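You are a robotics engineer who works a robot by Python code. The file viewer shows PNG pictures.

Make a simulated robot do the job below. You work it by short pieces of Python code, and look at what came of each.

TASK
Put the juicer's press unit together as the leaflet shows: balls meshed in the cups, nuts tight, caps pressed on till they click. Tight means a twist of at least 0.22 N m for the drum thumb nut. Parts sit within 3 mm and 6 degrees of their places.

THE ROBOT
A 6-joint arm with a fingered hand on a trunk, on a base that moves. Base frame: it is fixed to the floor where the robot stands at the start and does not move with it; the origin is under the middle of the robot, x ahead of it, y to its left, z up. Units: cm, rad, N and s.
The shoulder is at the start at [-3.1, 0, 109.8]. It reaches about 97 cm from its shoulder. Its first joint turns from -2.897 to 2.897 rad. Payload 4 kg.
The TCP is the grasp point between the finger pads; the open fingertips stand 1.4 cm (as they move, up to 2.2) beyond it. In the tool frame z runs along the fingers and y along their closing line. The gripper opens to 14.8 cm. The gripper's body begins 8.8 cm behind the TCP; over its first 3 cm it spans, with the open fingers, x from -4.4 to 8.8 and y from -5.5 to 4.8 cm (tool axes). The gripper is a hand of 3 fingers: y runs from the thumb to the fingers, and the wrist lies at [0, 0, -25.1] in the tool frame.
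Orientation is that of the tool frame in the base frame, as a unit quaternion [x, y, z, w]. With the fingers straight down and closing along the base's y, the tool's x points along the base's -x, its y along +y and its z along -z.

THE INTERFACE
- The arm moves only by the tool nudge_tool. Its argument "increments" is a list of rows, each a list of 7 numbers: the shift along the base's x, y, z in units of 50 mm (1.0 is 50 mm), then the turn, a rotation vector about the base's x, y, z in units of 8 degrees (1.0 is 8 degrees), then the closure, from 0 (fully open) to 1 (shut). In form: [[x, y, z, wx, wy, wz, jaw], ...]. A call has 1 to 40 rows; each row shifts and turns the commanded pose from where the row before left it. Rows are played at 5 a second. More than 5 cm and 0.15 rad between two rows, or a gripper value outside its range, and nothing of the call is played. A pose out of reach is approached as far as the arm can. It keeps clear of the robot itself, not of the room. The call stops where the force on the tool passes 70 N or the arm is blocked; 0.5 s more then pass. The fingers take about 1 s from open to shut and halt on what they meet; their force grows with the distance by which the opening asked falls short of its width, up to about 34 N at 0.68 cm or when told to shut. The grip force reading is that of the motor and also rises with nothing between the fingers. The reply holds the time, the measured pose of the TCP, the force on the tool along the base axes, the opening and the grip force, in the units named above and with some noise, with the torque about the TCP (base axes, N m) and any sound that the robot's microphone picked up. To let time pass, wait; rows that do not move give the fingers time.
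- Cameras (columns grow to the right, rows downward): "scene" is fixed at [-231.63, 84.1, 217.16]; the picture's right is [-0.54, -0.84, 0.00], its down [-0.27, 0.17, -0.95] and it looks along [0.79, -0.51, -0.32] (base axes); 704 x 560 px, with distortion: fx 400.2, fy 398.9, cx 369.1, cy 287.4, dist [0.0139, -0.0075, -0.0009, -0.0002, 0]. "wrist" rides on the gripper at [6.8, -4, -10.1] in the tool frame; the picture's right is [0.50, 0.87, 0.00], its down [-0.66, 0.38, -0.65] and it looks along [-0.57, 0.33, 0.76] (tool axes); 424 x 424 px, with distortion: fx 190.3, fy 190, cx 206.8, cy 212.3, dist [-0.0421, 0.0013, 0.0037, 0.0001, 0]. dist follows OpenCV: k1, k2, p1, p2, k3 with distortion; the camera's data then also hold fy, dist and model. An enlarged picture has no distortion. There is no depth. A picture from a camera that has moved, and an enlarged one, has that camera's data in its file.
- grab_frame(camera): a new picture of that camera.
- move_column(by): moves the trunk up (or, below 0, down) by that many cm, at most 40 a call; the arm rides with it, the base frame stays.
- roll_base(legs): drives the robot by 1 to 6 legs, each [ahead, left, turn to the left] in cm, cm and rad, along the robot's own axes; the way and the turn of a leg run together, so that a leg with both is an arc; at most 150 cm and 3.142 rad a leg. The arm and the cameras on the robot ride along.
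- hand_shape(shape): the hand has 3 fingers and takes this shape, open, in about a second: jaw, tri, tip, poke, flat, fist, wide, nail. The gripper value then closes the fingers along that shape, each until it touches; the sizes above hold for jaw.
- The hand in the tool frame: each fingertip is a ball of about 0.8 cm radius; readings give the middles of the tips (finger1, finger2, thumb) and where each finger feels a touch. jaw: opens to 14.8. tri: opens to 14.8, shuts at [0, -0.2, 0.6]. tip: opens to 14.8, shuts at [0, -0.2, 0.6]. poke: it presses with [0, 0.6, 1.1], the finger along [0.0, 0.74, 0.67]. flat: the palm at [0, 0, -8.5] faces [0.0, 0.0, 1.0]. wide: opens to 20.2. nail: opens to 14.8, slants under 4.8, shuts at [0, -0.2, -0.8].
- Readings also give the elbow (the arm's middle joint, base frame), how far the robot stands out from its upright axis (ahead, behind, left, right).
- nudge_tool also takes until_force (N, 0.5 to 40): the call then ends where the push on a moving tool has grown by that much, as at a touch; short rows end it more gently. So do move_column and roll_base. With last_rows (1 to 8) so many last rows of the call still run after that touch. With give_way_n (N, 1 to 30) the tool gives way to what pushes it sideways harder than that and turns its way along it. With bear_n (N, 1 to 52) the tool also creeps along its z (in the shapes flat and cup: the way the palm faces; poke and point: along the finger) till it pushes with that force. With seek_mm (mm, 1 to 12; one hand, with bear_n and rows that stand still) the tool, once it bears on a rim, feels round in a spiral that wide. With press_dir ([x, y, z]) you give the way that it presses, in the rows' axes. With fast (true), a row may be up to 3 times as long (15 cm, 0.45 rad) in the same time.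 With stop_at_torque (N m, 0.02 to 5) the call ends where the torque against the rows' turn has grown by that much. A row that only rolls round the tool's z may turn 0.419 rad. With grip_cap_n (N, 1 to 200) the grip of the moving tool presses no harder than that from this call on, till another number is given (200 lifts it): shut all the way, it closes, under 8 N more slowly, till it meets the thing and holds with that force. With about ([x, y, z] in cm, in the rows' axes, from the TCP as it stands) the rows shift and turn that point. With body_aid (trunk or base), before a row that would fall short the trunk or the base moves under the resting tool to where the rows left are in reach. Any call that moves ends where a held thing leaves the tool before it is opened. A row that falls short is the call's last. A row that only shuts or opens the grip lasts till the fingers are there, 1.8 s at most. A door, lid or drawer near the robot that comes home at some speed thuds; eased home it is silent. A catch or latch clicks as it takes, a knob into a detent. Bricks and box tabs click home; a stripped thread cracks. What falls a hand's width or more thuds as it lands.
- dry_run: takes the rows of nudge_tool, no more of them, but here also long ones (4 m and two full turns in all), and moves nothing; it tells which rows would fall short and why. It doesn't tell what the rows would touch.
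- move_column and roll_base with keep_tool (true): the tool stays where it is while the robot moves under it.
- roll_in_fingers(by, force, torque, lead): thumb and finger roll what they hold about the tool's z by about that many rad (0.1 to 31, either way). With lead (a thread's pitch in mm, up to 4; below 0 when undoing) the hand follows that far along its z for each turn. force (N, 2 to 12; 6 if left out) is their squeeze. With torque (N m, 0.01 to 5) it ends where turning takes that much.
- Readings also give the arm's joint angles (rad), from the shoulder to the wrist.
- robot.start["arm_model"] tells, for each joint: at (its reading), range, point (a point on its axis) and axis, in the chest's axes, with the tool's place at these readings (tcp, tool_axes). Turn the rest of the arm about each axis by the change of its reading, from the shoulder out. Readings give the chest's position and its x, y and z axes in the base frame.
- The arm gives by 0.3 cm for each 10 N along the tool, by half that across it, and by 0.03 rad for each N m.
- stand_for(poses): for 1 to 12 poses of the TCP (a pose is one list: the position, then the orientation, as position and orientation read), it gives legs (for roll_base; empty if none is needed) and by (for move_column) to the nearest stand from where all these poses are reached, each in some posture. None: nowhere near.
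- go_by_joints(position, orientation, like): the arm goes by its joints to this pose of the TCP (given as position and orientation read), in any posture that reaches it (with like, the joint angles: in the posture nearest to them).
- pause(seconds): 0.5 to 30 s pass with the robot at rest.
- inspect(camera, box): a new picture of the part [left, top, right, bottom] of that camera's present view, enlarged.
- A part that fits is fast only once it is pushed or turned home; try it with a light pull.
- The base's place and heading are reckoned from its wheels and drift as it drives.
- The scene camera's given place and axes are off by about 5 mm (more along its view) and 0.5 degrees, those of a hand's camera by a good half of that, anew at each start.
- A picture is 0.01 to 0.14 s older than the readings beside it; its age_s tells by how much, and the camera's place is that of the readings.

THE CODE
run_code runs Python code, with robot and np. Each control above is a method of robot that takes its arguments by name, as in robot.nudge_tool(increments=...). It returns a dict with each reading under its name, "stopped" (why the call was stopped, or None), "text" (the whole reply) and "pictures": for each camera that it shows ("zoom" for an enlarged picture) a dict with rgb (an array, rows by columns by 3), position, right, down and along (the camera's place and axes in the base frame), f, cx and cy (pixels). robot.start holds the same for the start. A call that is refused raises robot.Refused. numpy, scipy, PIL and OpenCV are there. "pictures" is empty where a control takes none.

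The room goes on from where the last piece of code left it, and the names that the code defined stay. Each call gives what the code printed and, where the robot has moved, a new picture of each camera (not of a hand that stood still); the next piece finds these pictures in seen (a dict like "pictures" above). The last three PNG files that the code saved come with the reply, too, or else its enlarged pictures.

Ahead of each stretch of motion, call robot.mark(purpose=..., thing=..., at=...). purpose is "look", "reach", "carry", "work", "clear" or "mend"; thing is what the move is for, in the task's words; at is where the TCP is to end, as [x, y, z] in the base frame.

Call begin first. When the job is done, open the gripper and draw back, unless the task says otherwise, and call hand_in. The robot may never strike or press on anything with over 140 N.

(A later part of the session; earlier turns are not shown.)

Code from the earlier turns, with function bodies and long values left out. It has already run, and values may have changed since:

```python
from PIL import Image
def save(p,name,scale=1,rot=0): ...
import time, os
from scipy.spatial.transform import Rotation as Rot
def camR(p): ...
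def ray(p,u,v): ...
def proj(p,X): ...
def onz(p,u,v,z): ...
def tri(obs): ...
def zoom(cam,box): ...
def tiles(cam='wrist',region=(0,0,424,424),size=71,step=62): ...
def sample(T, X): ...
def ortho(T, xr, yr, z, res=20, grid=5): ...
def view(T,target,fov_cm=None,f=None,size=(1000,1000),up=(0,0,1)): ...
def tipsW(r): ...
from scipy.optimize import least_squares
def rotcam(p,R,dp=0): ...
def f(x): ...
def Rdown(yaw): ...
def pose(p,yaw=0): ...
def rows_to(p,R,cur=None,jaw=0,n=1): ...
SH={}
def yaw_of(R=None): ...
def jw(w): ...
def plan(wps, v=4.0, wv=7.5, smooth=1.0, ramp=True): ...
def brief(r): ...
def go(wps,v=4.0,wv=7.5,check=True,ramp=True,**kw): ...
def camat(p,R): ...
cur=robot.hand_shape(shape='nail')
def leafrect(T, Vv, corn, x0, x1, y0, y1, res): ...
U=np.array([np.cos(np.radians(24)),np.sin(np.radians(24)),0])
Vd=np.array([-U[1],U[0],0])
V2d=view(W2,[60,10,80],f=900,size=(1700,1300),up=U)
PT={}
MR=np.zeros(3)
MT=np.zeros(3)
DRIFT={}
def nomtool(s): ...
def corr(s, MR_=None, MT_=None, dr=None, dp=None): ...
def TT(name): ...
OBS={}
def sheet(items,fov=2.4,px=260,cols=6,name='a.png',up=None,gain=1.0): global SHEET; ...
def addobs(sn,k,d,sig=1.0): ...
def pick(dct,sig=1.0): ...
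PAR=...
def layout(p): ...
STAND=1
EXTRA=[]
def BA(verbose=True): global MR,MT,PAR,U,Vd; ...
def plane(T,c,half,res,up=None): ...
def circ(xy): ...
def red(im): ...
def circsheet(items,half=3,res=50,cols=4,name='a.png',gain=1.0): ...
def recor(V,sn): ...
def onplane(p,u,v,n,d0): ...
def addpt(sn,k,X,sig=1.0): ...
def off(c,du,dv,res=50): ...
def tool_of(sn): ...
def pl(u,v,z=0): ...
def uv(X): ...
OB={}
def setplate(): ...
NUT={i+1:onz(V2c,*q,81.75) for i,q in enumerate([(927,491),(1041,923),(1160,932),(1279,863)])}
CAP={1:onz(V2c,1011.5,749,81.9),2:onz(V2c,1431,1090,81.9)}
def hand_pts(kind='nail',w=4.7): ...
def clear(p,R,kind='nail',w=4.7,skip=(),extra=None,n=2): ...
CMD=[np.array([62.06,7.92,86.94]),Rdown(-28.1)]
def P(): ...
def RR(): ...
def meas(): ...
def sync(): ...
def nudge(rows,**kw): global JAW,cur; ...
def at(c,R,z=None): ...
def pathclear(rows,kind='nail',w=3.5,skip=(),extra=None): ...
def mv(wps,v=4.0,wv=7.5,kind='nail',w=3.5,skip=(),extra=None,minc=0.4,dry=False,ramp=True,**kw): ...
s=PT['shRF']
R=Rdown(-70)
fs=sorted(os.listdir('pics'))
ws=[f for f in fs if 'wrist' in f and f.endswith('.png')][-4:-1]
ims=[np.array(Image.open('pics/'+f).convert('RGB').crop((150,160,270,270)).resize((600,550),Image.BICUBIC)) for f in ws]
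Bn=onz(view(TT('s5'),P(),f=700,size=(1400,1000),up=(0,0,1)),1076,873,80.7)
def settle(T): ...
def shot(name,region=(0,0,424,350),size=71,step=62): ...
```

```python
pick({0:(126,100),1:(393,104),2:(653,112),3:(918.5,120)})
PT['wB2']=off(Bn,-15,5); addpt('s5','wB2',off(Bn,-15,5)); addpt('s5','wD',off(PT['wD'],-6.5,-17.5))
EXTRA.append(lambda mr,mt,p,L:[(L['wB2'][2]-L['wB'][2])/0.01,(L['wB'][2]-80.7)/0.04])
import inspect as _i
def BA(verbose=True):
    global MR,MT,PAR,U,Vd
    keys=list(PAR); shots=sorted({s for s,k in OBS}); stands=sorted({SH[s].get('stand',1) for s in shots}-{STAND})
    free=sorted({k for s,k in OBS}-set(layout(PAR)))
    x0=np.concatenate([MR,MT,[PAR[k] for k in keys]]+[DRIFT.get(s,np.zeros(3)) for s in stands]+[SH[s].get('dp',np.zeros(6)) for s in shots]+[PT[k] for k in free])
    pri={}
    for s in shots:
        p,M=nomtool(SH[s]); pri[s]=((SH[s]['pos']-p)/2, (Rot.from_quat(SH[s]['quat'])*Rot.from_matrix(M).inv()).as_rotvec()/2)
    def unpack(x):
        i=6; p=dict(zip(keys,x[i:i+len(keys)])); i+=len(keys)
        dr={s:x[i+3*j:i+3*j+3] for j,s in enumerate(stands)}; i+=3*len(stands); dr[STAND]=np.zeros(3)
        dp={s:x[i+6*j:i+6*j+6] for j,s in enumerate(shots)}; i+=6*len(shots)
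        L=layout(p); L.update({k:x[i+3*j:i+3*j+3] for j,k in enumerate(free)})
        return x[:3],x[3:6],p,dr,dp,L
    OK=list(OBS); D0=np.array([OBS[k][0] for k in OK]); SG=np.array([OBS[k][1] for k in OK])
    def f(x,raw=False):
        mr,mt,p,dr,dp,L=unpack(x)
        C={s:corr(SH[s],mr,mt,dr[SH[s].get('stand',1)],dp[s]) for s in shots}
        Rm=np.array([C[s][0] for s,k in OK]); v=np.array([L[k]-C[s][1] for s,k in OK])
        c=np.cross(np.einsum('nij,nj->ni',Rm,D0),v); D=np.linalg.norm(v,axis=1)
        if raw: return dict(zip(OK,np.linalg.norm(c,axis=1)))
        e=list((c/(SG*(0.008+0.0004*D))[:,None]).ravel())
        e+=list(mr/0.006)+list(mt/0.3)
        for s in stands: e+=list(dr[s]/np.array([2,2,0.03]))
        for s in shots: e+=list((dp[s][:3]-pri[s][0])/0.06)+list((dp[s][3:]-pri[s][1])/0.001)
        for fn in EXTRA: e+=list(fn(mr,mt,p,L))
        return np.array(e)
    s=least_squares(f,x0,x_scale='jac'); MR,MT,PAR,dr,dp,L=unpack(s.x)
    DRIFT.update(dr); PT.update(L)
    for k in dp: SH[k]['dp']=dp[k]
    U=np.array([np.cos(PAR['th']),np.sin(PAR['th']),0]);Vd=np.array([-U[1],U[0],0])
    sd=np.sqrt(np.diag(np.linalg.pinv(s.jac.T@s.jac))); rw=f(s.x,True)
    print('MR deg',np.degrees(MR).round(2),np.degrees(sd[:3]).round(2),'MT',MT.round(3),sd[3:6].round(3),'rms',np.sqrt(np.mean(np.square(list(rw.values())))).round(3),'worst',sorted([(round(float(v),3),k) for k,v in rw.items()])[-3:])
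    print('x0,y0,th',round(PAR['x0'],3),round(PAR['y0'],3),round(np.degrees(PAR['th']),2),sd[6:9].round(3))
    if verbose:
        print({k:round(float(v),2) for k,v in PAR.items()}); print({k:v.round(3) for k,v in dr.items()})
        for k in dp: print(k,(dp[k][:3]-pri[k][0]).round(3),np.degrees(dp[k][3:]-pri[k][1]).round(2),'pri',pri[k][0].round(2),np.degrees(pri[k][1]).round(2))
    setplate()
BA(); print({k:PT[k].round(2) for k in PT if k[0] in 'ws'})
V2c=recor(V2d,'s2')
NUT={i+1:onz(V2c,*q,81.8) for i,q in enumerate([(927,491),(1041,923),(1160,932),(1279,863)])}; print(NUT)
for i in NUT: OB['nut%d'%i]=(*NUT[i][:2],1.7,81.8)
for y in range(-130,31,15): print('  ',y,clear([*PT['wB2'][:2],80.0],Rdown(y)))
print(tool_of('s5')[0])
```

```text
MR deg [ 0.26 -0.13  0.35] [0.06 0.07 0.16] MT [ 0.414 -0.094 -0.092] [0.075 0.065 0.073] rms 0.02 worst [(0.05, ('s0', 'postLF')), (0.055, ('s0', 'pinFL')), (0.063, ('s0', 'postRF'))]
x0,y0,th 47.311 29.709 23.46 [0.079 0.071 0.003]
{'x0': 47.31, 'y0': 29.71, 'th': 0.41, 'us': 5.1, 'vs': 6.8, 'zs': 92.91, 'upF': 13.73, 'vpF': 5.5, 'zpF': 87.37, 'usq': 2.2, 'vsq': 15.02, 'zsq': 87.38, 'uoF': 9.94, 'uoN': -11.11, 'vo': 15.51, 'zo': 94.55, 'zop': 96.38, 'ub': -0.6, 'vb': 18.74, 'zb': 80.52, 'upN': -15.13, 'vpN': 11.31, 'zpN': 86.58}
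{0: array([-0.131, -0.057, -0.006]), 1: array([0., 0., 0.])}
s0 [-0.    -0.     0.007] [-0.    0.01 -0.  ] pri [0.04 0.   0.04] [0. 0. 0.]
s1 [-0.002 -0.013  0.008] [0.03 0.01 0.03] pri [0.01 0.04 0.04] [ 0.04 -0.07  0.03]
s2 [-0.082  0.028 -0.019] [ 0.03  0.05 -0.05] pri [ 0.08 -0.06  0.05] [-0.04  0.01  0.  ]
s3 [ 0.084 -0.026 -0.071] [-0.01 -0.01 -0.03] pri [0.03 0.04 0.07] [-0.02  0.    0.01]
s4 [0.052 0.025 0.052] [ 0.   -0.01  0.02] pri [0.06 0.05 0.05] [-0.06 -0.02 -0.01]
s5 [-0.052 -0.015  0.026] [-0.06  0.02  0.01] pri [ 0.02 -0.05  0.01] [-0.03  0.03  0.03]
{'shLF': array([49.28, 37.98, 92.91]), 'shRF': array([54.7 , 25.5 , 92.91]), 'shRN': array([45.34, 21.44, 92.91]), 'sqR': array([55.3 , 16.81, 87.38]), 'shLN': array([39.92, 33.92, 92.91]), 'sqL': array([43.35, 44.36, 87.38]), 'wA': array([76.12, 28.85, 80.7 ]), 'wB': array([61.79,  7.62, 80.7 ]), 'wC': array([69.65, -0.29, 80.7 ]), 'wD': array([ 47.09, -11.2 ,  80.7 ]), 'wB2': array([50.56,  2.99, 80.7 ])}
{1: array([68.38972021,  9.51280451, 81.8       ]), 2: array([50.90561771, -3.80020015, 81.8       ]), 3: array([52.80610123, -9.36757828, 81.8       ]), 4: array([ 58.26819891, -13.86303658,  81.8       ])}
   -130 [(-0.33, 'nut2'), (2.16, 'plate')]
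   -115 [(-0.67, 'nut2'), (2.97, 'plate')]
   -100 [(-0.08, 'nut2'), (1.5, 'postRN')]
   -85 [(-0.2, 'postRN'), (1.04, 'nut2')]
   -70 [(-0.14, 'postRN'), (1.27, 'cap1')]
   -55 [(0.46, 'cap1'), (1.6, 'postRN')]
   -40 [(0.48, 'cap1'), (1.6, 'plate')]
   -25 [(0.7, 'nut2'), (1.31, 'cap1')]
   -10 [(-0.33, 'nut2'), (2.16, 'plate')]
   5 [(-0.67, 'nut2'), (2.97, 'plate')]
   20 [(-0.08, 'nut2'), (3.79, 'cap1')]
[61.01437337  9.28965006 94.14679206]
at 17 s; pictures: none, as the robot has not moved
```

```python
CMD[0]=tool_of('s5')[0]; 
b=PT['wB2']; R=Rdown(-60); JAW=jw(4.7)
robot.mark(purpose='mend',thing='washer',at=[b[0],b[1],80.0])
mv([((52,3.6,89),R,jw(4.7)),((b[0],b[1],84),R),((b[0],b[1],81.0),R)],v=3,w=4.7)
print(cur['fingertips'])
shot('s6',[(170,160,245,235),(100,0,320,100)])
circsheet([('s6',b,(1.15,1.9))],cols=1,half=4,res=80); print(tool_of('s6')[0])
```

```text
clear [(0.93, 'postRN', [50.6, 3.0, 83.1]), (1.09, 'cap1', [50.6, 3.0, 81.0]), (2.5, 'plate', [50.6, 3.0, 81.0])] rows 8
t 19.2 p [50.46, 3.06, 80.86] yaw -59.8 tilt [ 0.004 -0.   ] F [-1.3, 0.1, 0.1] T [0.0, -0.02, -0.01] w 4.81 g 0.1  
    joints allow a turn about the tool's z of: [4.189, -1.745]
    meas-cmd [-0.1   0.07 -0.14] [-0.02 -0.26  0.16]
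[[2.68, 1.52, -0.84], [-2.8, 1.57, -0.76], [0.11, -3.24, -0.84]]
[50.39560145  2.96582913 80.98665106]
at 19 s; pictures: scene, wrist, a.png
```

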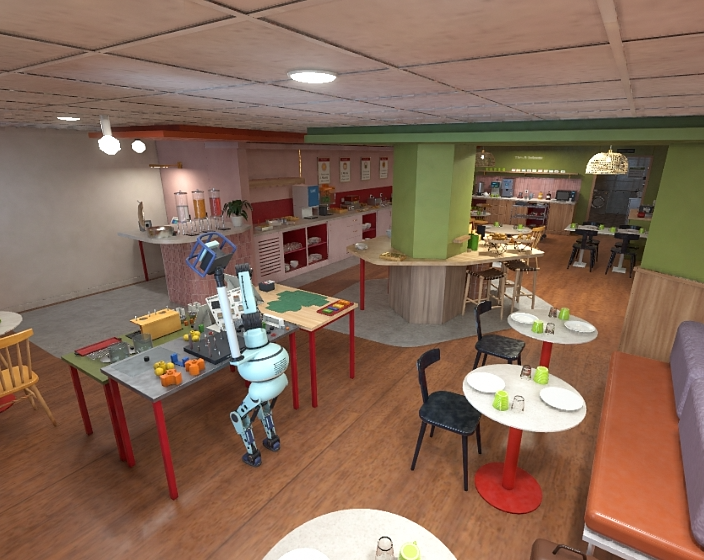

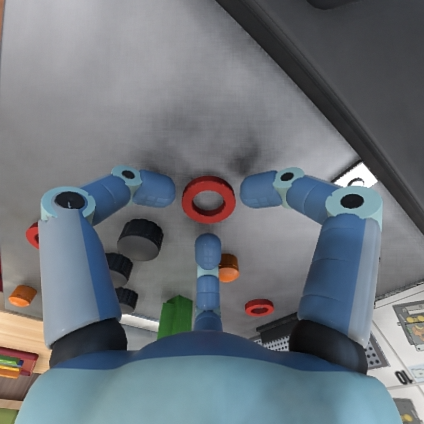

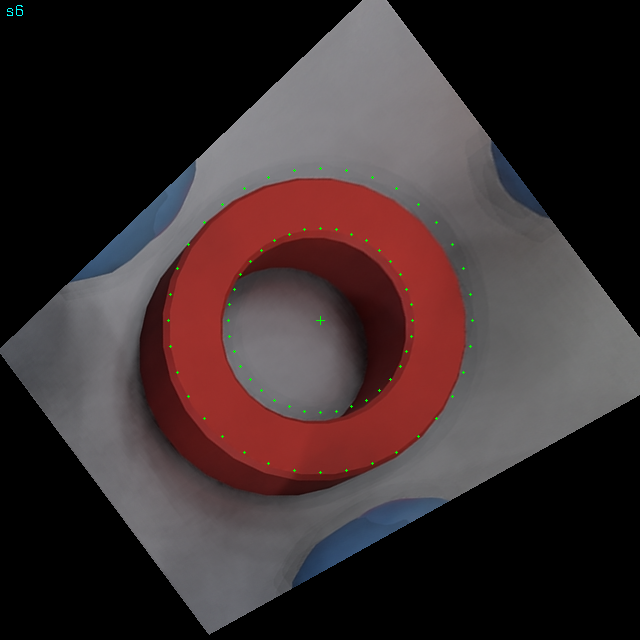

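```python
nudge([[0,0,-0.5/5,0,0,0,JAW]]+[[0,0,-0.2/5,0,0,0,JAW]]*5,until_force=3)
nudge([[0,0,0,0,0,0,1.0]]*2,grip_cap_n=2,bear_n=2); print(cur['fingertips'])
A=[cur['pictures']['wrist']['rgb']] if 'wrist' in cur['pictures'] else []
nudge([[0,0,0.16,0,0,0,1.0]],grip_cap_n=1.5); print(cur['fingertips'])
A=[]
A.append(zoom('wrist',[172,172,243,243])['rgb'])
cur=robot.pause(seconds=2.5); brief(cur); print(cur['fingertips'])
A.append(zoom('wrist',[172,172,243,243])['rgb'])
save(np.hstack(A),'a.png',2)
```

```text
t 20.9 p [50.63, 3.05, 79.99] yaw -59.8 tilt [ 0.004 -0.   ] F [0.3, -1.2, 0.3] T [-0.03, -0.01, 0.02] w 4.87 g 0.0 STOP stopped in row 6: the force on the tool changed by as much as was asked; the commanded pose now lies on the row's line, as far along as the tool got
    touch: [-, [-2.33, 1.39, 0.05], -]
    joints allow a turn about the tool's z of: [4.189, -1.745]
    stopped in row 6: the force on the tool changed by as much as was asked; the commanded pose now lies on the row's line, as far along as the tool got
t 22.1 p [50.62, 3.05, 79.95] yaw -59.7 tilt [ 0.002 -0.004] F [-0.1, 0.4, 0.2] T [0.02, -0.03, -0.01] w 3.61 g 1.8  
    mean force: [0.51, 0.27, 1.52]
    touch: [[1.59, 1.0, -0.84], [-1.54, 0.9, -0.87], [0.1, -1.93, -0.88]]
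    joints allow a turn about the tool's z of: [4.189, -1.745]
[[2.18, 1.33, -0.93], [-2.13, 1.32, -0.83], [0.02, -2.58, -0.92]]
t 22.7 p [50.59, 2.93, 80.61] yaw -60.0 tilt [ 0.002 -0.001] F [-0.3, -0.4, -0.7] T [-0.01, 0.0, -0.01] w 3.61 g 1.6  
    touch: [[1.59, 1.06, -0.92], [-1.57, 0.95, -0.9], [0.16, -1.83, -0.93]]
    joints allow a turn about the tool's z of: [4.189, -1.745]
    meas-cmd [-0.03 -0.12 -0.14] [ 0.16  0.04 -0.26]
[[2.18, 1.33, -0.93], [-2.13, 1.32, -0.83], [0.02, -2.58, -0.92]]
t 25.2 p [50.58, 2.93, 80.63] yaw -60.0 tilt [ 0.002 -0.001] F [-0.5, 0.3, -0.1] T [0.0, -0.02, 0.01] w 3.55 g 1.9  
    mean force: [0.05, -0.03, 0.11]
    touch: [[1.59, 0.9, -0.76], [-1.7, 0.9, -0.78], [0.07, -1.79, -0.82]]
[[2.21, 1.27, -0.76], [-2.27, 1.23, -0.82], [-0.01, -2.62, -0.83]]
at 25 s; pictures: scene, wrist, a.png
```

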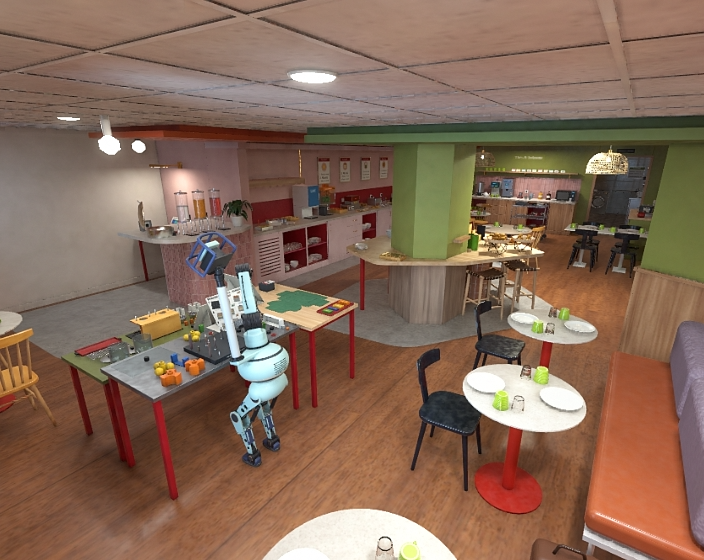

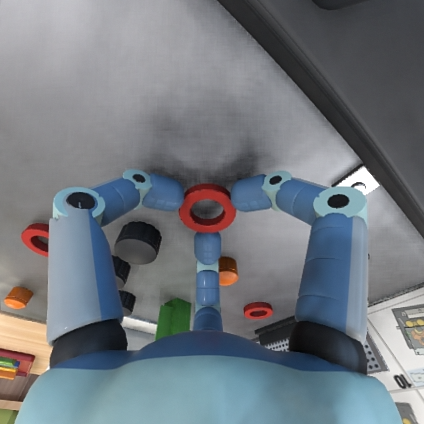

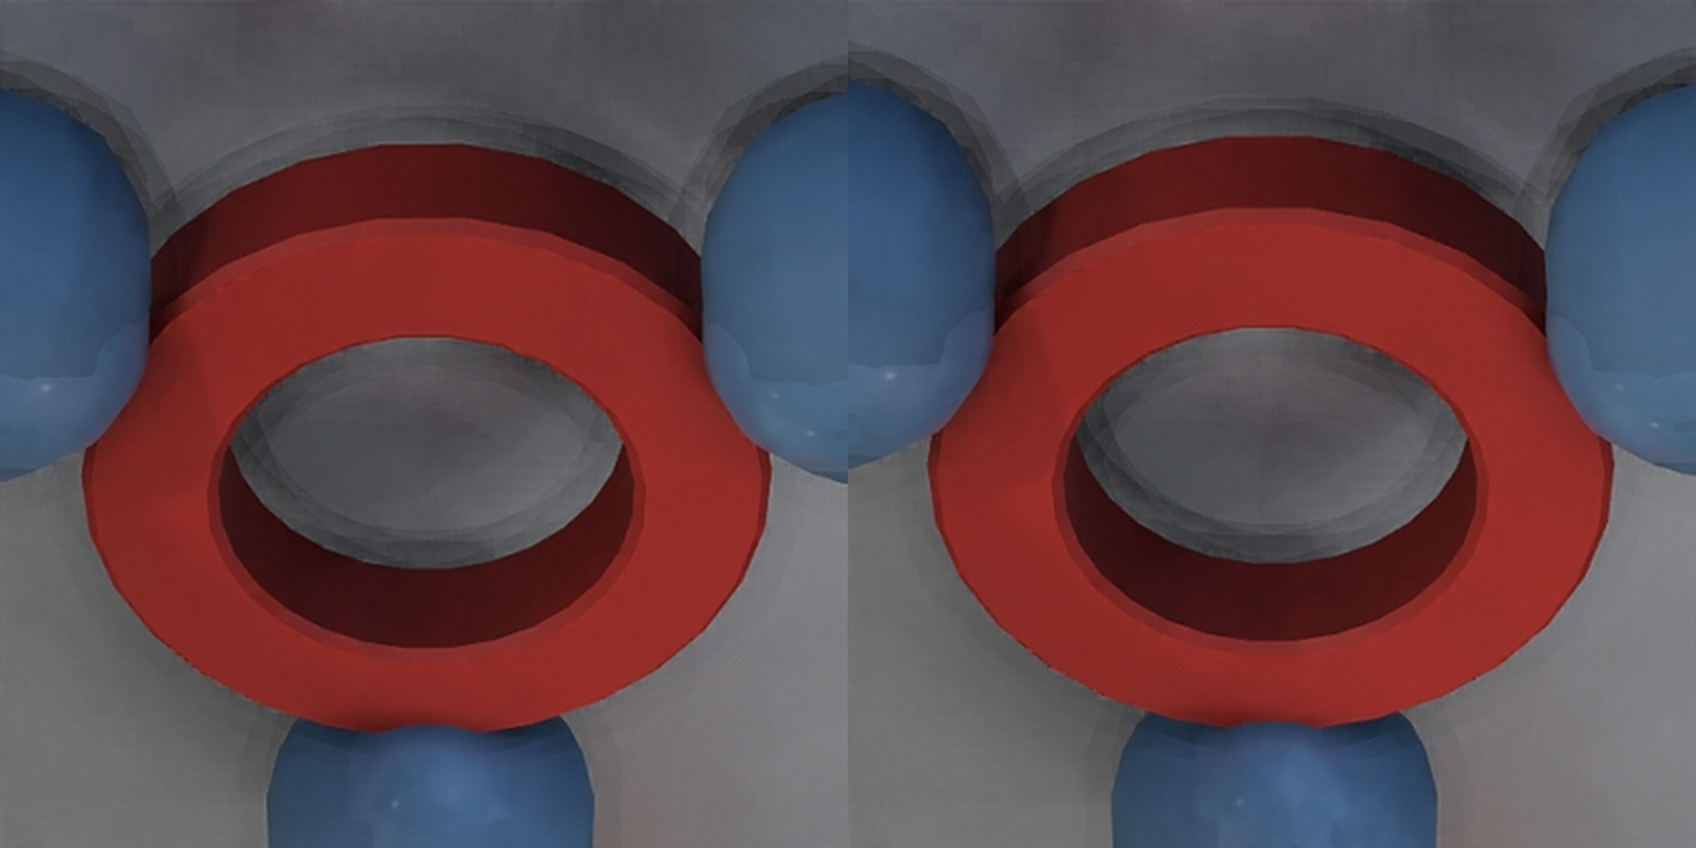

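```python
CMD[0]=np.array([50.58,2.97,80.65]); CMD[1]=Rdown(-60)
s=PT['shRN']; R=Rdown(-60)
robot.mark(purpose='carry',thing='washer',at=[s[0],s[1],84.6])
mv([((50.7,3.0,83),R),((51.6,4.2,90),R),((51.8,8,96),R),((46.5,19,96),R),((s[0],s[1],94.6),R),((s[0],s[1],92.3),R)],v=2.4,skip=('shRN',))
z=zoom('wrist',[172,172,243,243]); save(z,'a.png',2); print(cur['fingertips'])
```

```text
clear [(0.77, 'postRN', [50.8, 3.2, 84.1]), (1.62, 'cap1', [50.6, 3.0, 81.2]), (2.95, 'plate', [50.6, 3.0, 81.2])] rows 16
t 28.7 p [45.4, 21.59, 92.43] yaw -60.0 tilt [ 0.002 -0.001] F [-0.9, 0.3, 1.0] T [-0.03, -0.01, 0.01] w 3.56 g 1.0  
    touch: [[1.59, 0.91, -0.83], [-1.61, 0.83, -0.79], [0.1, -1.86, -0.77]]
    joints allow a turn about the tool's z of: [3.316, -2.618]
    meas-cmd [0.06 0.15 0.13] [-0.06 -0.1  -0.  ]
[[2.21, 1.27, -0.76], [-2.19, 1.22, -0.8], [-0.01, -2.62, -0.83]]
at 29 s; pictures: scene, wrist, a.png
```

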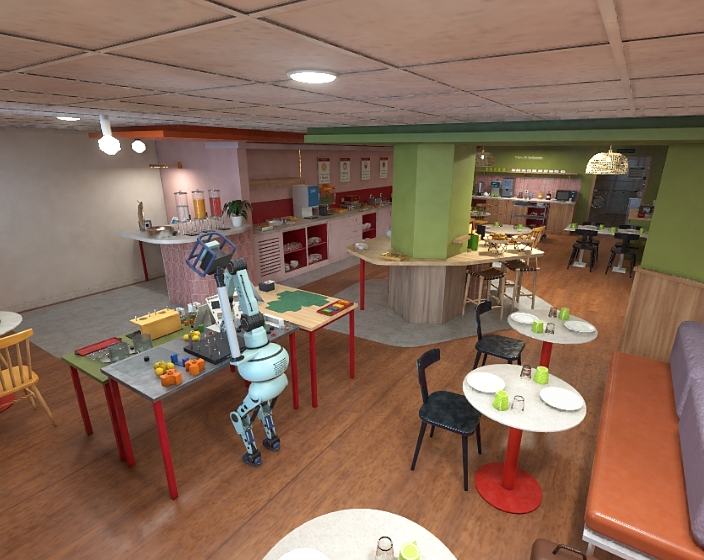

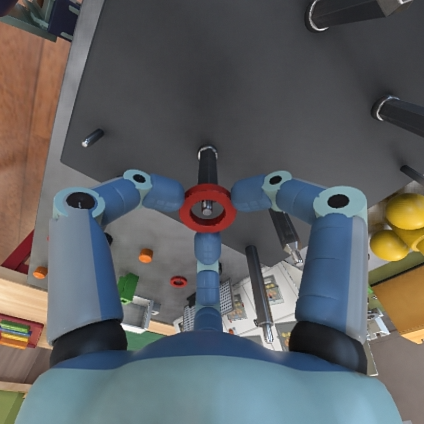

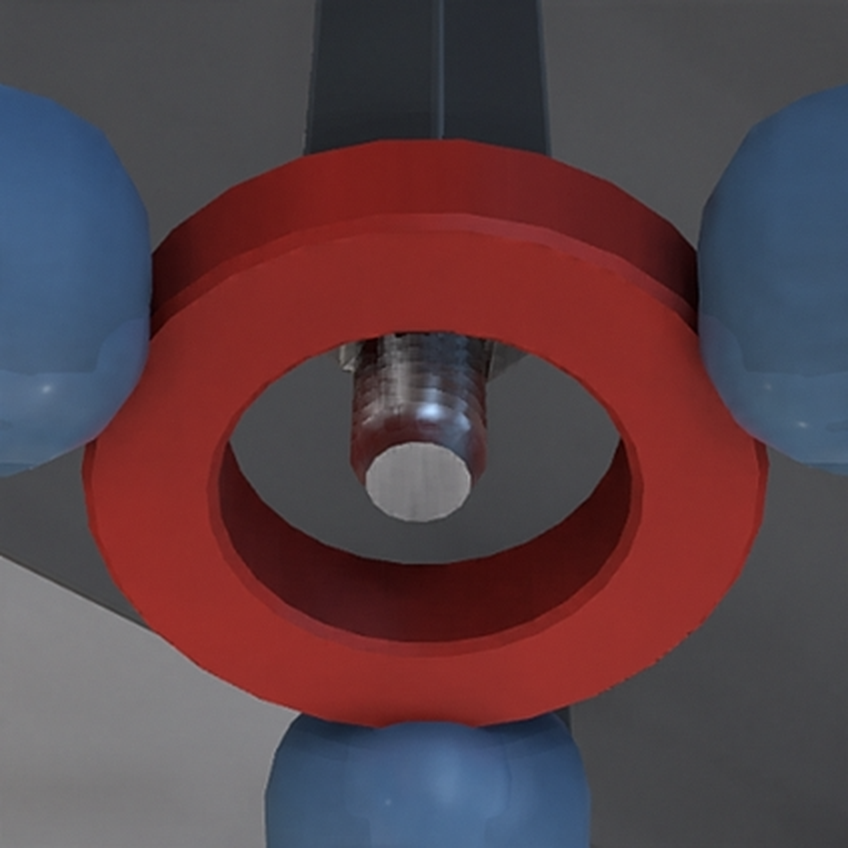

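```python
p=P()
mv([((p[0],p[1],85.6),R)],v=1.8,skip=('shRN',))
nudge([[0,0,-0.3/5,0,0,0,1.0]]*4,until_force=3)
z=zoom('wrist',[160,160,255,255]); save(z,'a.png',2); print(cur['fingertips'])
```

```text
clear [(2.45, 'plate', [45.3, 21.4, 85.6]), (4.2, 'sqR', [45.3, 21.4, 85.6]), (4.95, 'shRF', [45.3, 21.4, 85.6])] rows 5
t 30.1 p [45.41, 21.56, 85.78] yaw -59.8 tilt [-0.    -0.004] F [-0.8, 0.6, 0.0] T [0.02, 0.0, 0.0] w 3.56 g 1.4  
    touch: [[1.58, 0.87, -0.84], [-1.63, 0.79, -0.88], [0.11, -1.92, -0.82]]
    joints allow a turn about the tool's z of: [3.316, -2.618]
    meas-cmd [0.07 0.12 0.18] [-0.26  0.02  0.16]
t 31.4 p [45.29, 21.36, 84.59] yaw -59.8 tilt [-0.    -0.004] F [0.1, -0.7, 0.4] T [-0.01, 0.01, -0.01] w 3.55 g 0.8  
    touch: [[1.56, 0.93, -0.83], [-1.72, 0.85, -0.93], [0.1, -1.88, -0.76]]
    joints allow a turn about the tool's z of: [3.316, -2.618]
    meas-cmd [-0.05 -0.08  0.19] [-0.26  0.02  0.16]
[[2.21, 1.27, -0.76], [-2.28, 1.19, -0.92], [-0.01, -2.62, -0.83]]
at 31 s; pictures: scene, wrist, a.png
```

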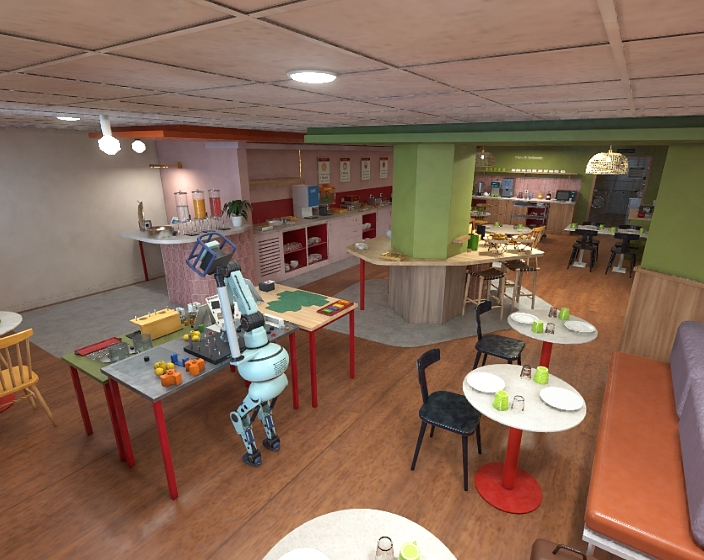

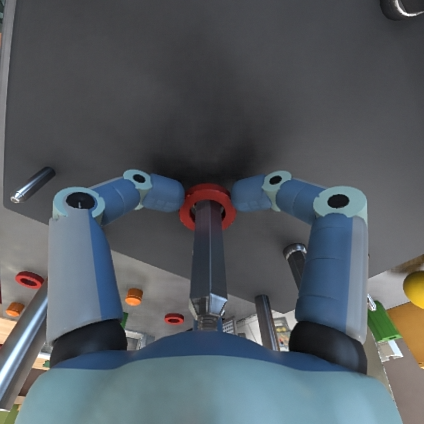

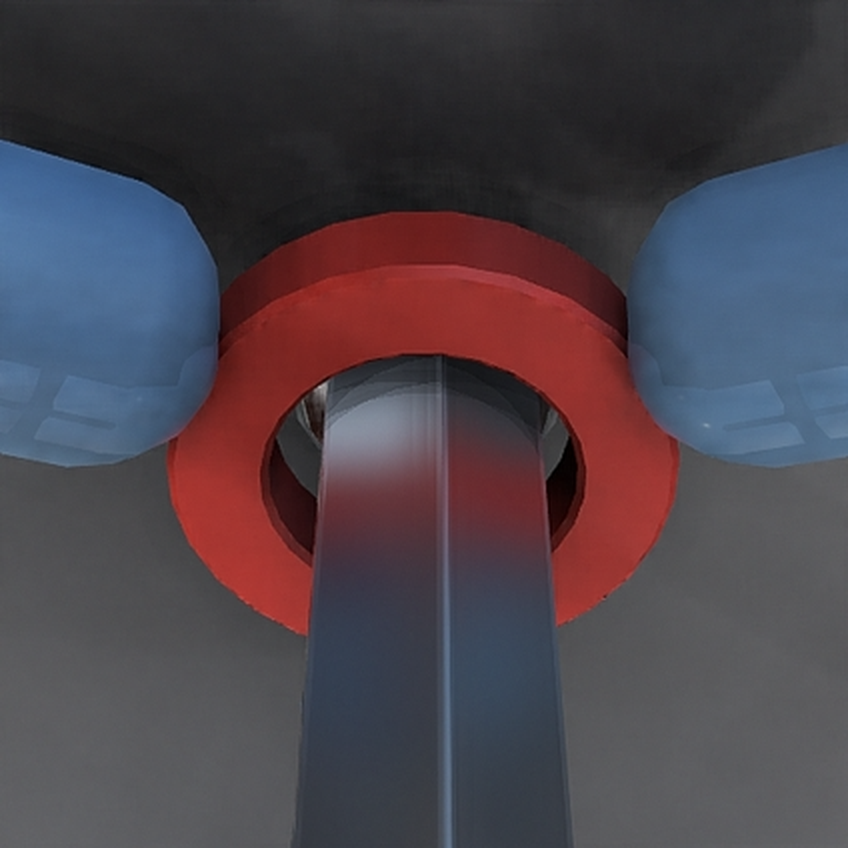

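```python
robot.mark(purpose='clear',thing='washer',at=[p[0],p[1],95])
nudge([[0,0,0,0,0,0,jw(4.7)]])
z=zoom('wrist',[160,140,255,235]); save(z,'a.png',2); print(cur['fingertips'])
```

```text
t 32.5 p [45.3, 21.36, 84.61] yaw -59.8 tilt [ 0.002 -0.004] F [0.0, 0.3, 0.5] T [0.01, -0.01, -0.01] w 4.8 g 0.0  
    mean force: [-0.08, -0.21, -0.14]
    joints allow a turn about the tool's z of: [3.316, -2.618]
    meas-cmd [-0.04 -0.08  0.21] [-0.21 -0.14  0.16]
[[2.72, 1.56, -0.76], [-2.68, 1.49, -0.85], [0.05, -3.09, -0.73]]
at 33 s; pictures: scene, wrist, a.png
```

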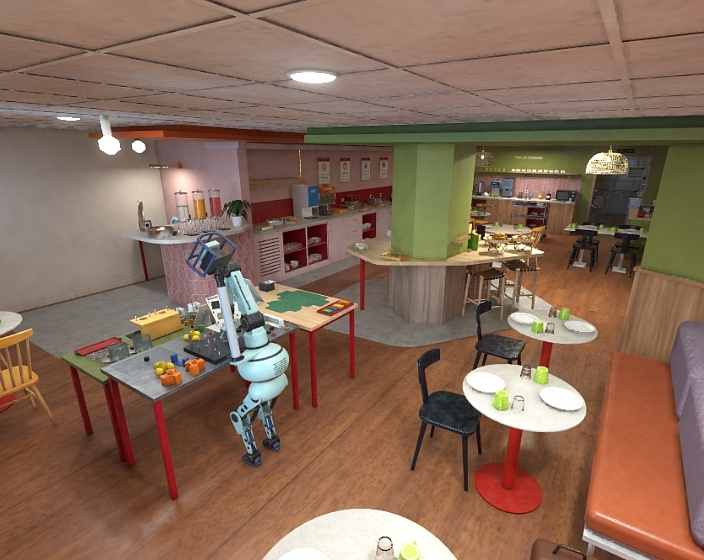

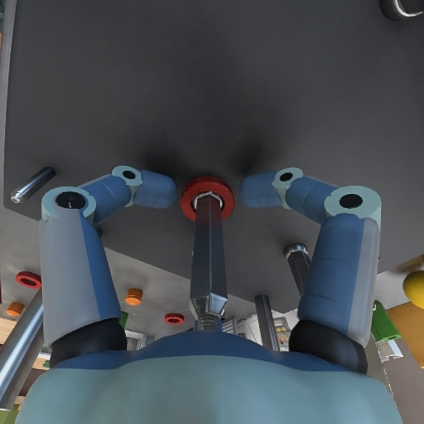

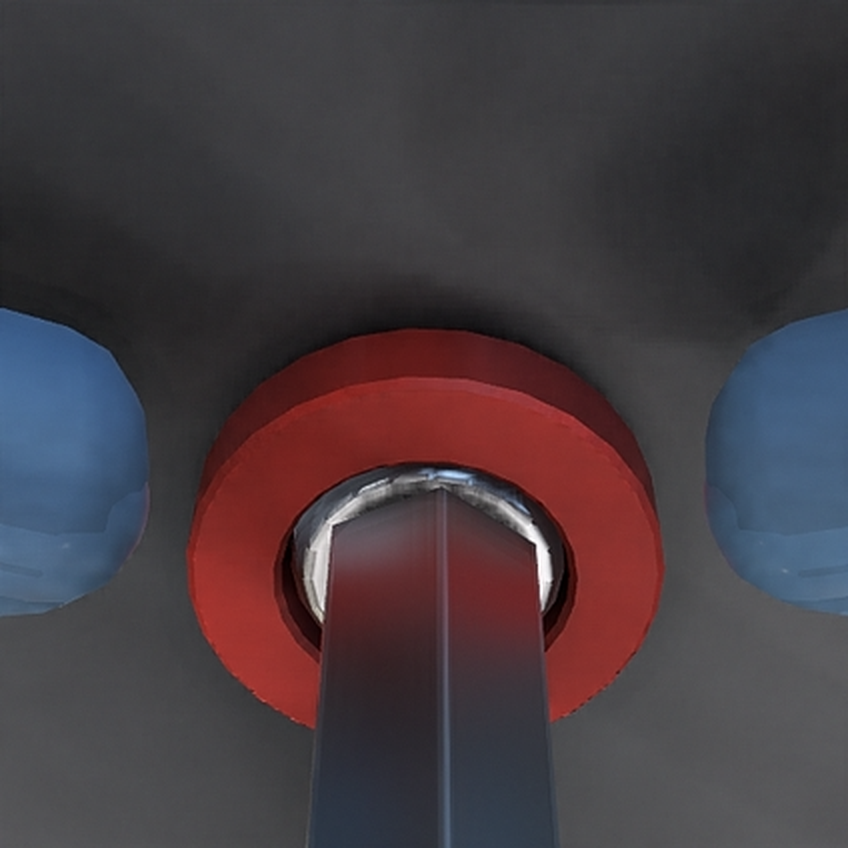

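```python
CMD[0]=CMD[0]+[0,0,0.19]
def rebase(w=0.5):
    p,R=meas(); CMD[0]=(1-w)*CMD[0]+w*p
def pick_washer(b):
    rebase(0.3)
    nudge([[0,0,-0.5/5,0,0,0,JAW]]+[[0,0,-0.25/5,0,0,0,JAW]]*5,until_force=3)
    assert cur['stopped'] and cur['position'][2]<80.3
    p=meas()[0]
    nudge([[0,0,0,0,0,0,1.0]]*2,grip_cap_n=2,bear_n=2); print(cur['fingertips'])
    CMD[0]=np.array([*((p[:2]+meas()[0][:2]+2*np.array(b[:2]))/4),79.95])
    assert 3.4<cur['grip_width']<3.8
b=PT['wD']; R=Rdown(-62); del OB['wD']; p=P()
robot.mark(purpose='reach',thing='washer',at=[b[0],b[1],80.0])
mv([((p[0],p[1],94.3),None),((45.8,18,96.5),R),((46.8,1,96),R),((b[0],b[1]+1,88),R),((b[0],b[1],84),R),((b[0],b[1],81.0),R)],v=4,w=4.7,skip=('shRN',))
pick_washer(b)
save(zoom('wrist',[172,172,243,243]),'a.png',1.5)
```

```text
clear [(1.64, 'postRN', [46.1, 12.7, 96.3]), (2.0, 'nut2', [47.1, -11.2, 81.0]), (2.0, 'nut3', [47.1, -11.2, 81.0])] rows 15
t 36.0 p [47.12, -11.24, 80.87] yaw -62.0 tilt [ 0.003 -0.002] F [-0.5, 0.2, -0.1] T [0.03, 0.0, 0.03] w 4.8 g 0.0  
    joints allow a turn about the tool's z of: [4.538, -1.396]
    meas-cmd [ 0.03 -0.04 -0.13] [-0.12 -0.2  -0.01]
t 37.3 p [47.18, -11.17, 80.07] yaw -62.0 tilt [ 0.006 -0.006] F [-0.1, -0.2, 1.4] T [0.02, -0.05, -0.04] w 4.8 g 0.0 STOP stopped in row 4: the force on the tool changed by as much as was asked; the commanded pose now lies on the row's line, as far along as the tool got
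    touch: [-, [-2.39, 1.46, 0.08], -]
    joints allow a turn about the tool's z of: [4.538, -1.396]
    stopped in row 4: the force on the tool changed by as much as was asked; the commanded pose now lies on the row's line, as far along as the tool got
t 38.5 p [47.17, -11.16, 80.04] yaw -62.0 tilt [ 0.005 -0.003] F [-0.7, -0.4, -0.2] T [0.02, -0.01, 0.0] w 3.51 g 1.7  
    mean force: [-0.37, 0.24, 0.54]
    touch: [[1.62, 0.93, -0.81], [-1.58, 0.87, -0.79], [0.07, -1.92, -0.77]]
    joints allow a turn about the tool's z of: [4.538, -1.396]
[[2.2, 1.22, -0.8], [-2.16, 1.23, -0.73], [0.05, -2.63, -0.87]]
at 39 s; pictures: scene, wrist, a.png
```

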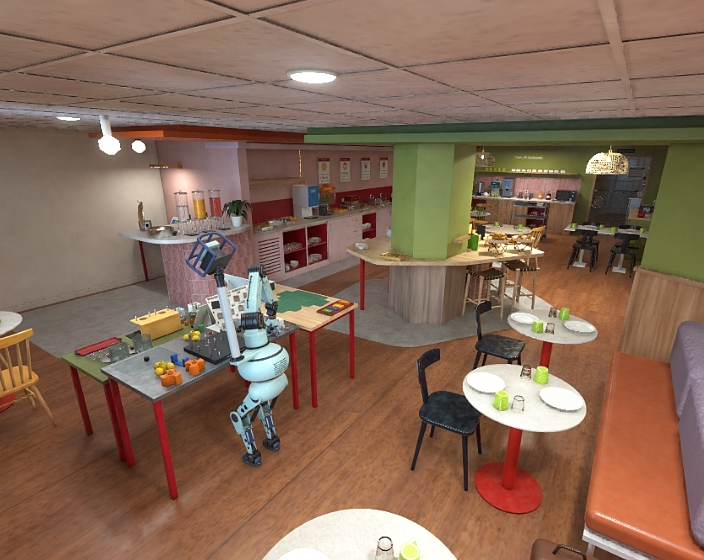

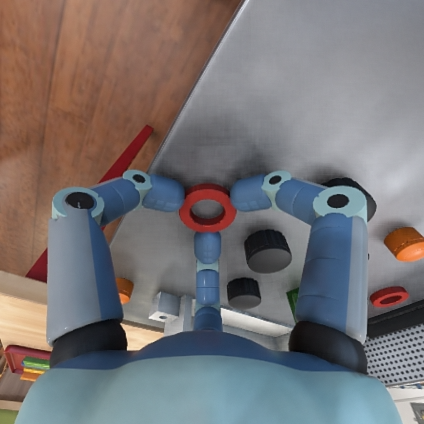

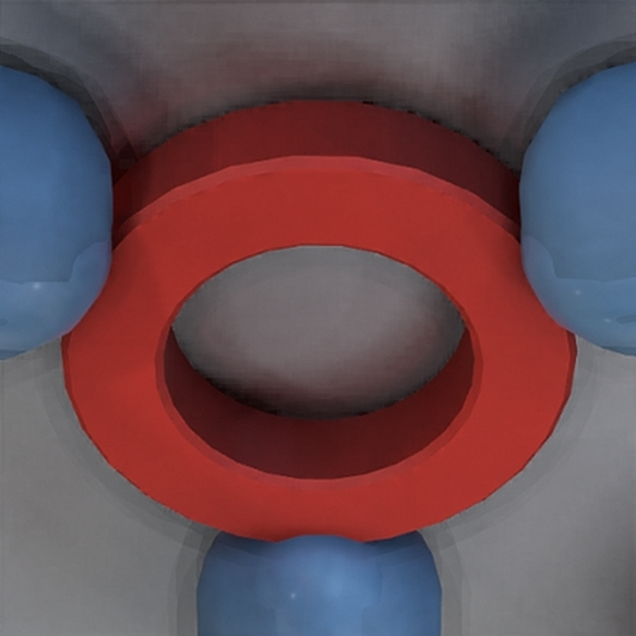

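```python
def washer_over(k,R,via):
    s=PT[k]; p=P()
    robot.mark(purpose='carry',thing='washer',at=[s[0],s[1],84.5])
    rows=[[0,0,0.16,0,0,0,1.0]]; CMD[0]=CMD[0]+[0,0,0.8]
    r2=plan([((p[0],p[1],83),None)]+via+[((s[0],s[1],94.6),R),((s[0],s[1],92.3),R)],v=2.5,wv=6); print(pathclear(r2,skip=(k,))[:3]); CMD[0]=p
    assert robot.dry_run(increments=rows+r2)['text'].startswith('every')
    nudge(rows+r2,grip_cap_n=1.5)
    save(zoom('wrist',[172,172,243,243]),'a.png',2)
R=Rdown(-25)
washer_over('shLN',R,[((46.8,-8,90),None),((45.3,0,96.3),Rdown(-55)),((40.5,30.5,96.3),R)])
```

```text
[(1.6, 'postRN', [44.1, 7.6, 96.3]), (2.09, 'nut3', [47.1, -11.2, 81.4]), (2.46, 'nut2', [47.1, -11.2, 81.4])]
t 44.0 p [39.76, 33.89, 92.23] yaw -25.3 tilt [-0.002  0.002] F [-0.4, 0.3, -0.4] T [0.01, 0.02, -0.01] w 3.52 g 1.7  
    touch: [[1.61, 0.87, -0.81], [-1.62, 0.91, -0.75], [0.06, -1.89, -0.84]]
    joints allow a turn about the tool's z of: [3.316, -2.618]
    meas-cmd [-0.16 -0.03 -0.07] [ 0.14  0.09 -0.29]
at 44 s; pictures: scene, wrist, a.png
```

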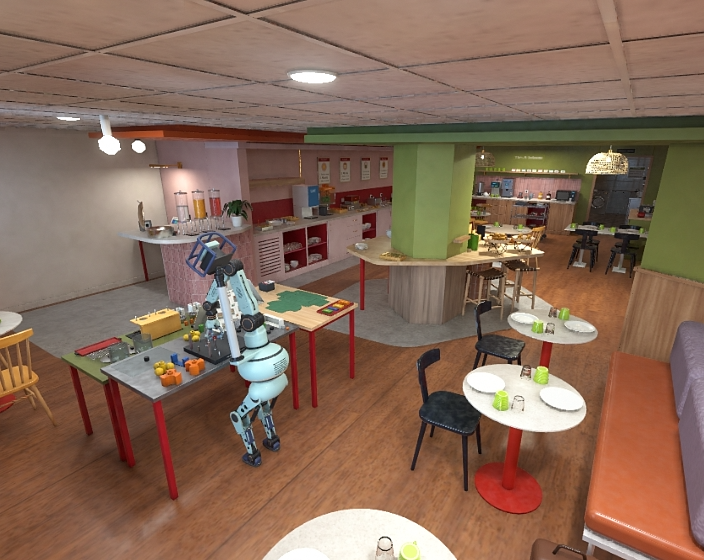

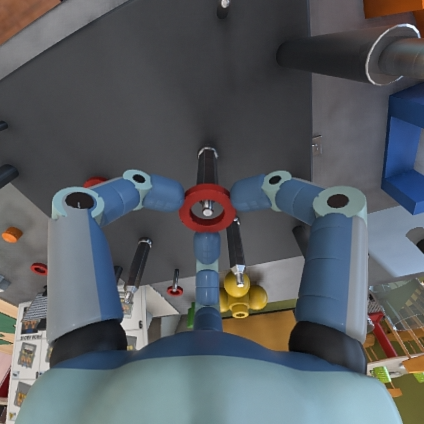

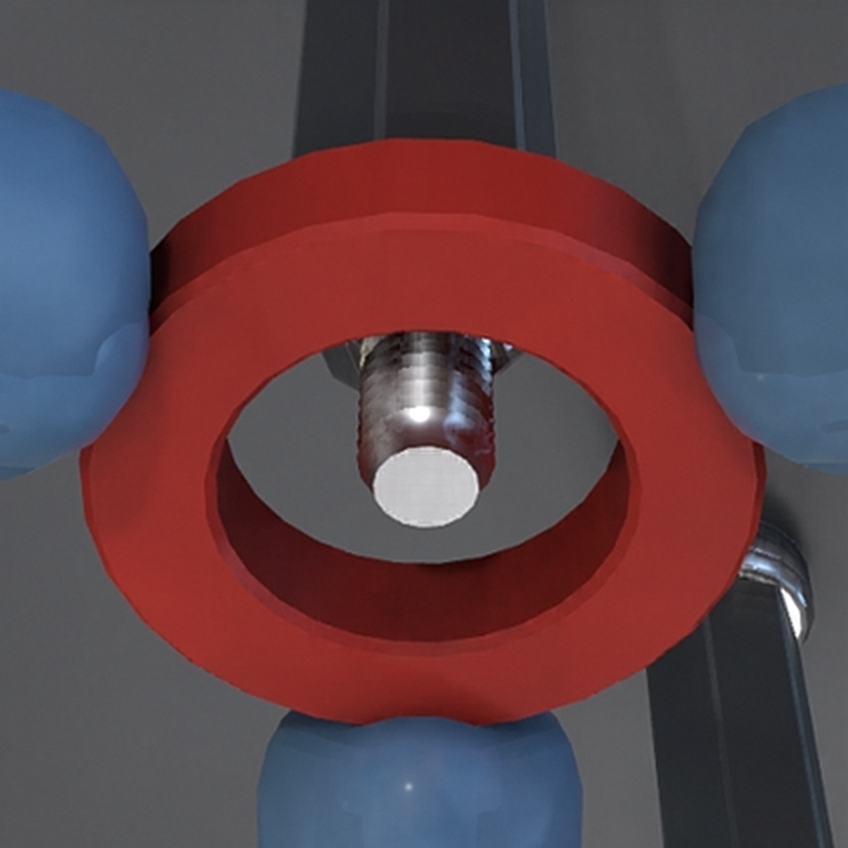

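```python
shot('s7',(0,0,424,335))
def washer_down(k):
    p=P(); mv([((p[0],p[1],84.6),None)],v=1.8,skip=(k,))
    robot.mark(purpose='clear',thing='washer',at=[p[0],p[1],95])
    nudge([[0,0,0,0,0,0,jw(4.7)]])
    return zoom('wrist',[160,140,255,235])
save(washer_down('shLN'),'a.png',1.5)
sheet([('s7',k) for k in('shLN','shLF','shRF','pinNL','pinFR','boltL','postRF')],cols=4,name='b.png')
save(view(TT('s7'),[78,25,88],f=1200,size=(1400,900)),'c.png')
```

```text
clear [(1.45, 'plate', [39.9, 33.9, 84.6]), (2.7, 'shLF', [39.9, 33.9, 88.1]), (3.45, 'postLN', [39.9, 33.9, 85.7])] rows 6
t 45.7 p [39.88, 33.97, 84.52] yaw -25.3 tilt [-0.002  0.002] F [0.2, 1.1, 0.3] T [-0.01, -0.03, -0.02] w 3.52 g 2.0  
    touch: [[1.58, 0.86, -0.78], [-1.59, 0.89, -0.81], [-0.04, -1.96, -0.75]]
    joints allow a turn about the tool's z of: [3.316, -2.618]
    meas-cmd [-0.04  0.05 -0.08] [ 0.14  0.09 -0.29]
t 46.6 p [39.9, 33.99, 84.54] yaw -25.3 tilt [-0.002  0.002] F [-0.7, 0.2, 1.1] T [-0.03, 0.0, -0.02] w 4.74 g 0.1  
    mean force: [-0.15, 0.06, -0.11]
    joints allow a turn about the tool's z of: [3.316, -2.618]
    meas-cmd [-0.02  0.07 -0.06] [ 0.14  0.09 -0.29]
at 47 s; pictures: scene, wrist, a.png, b.png, c.png
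```

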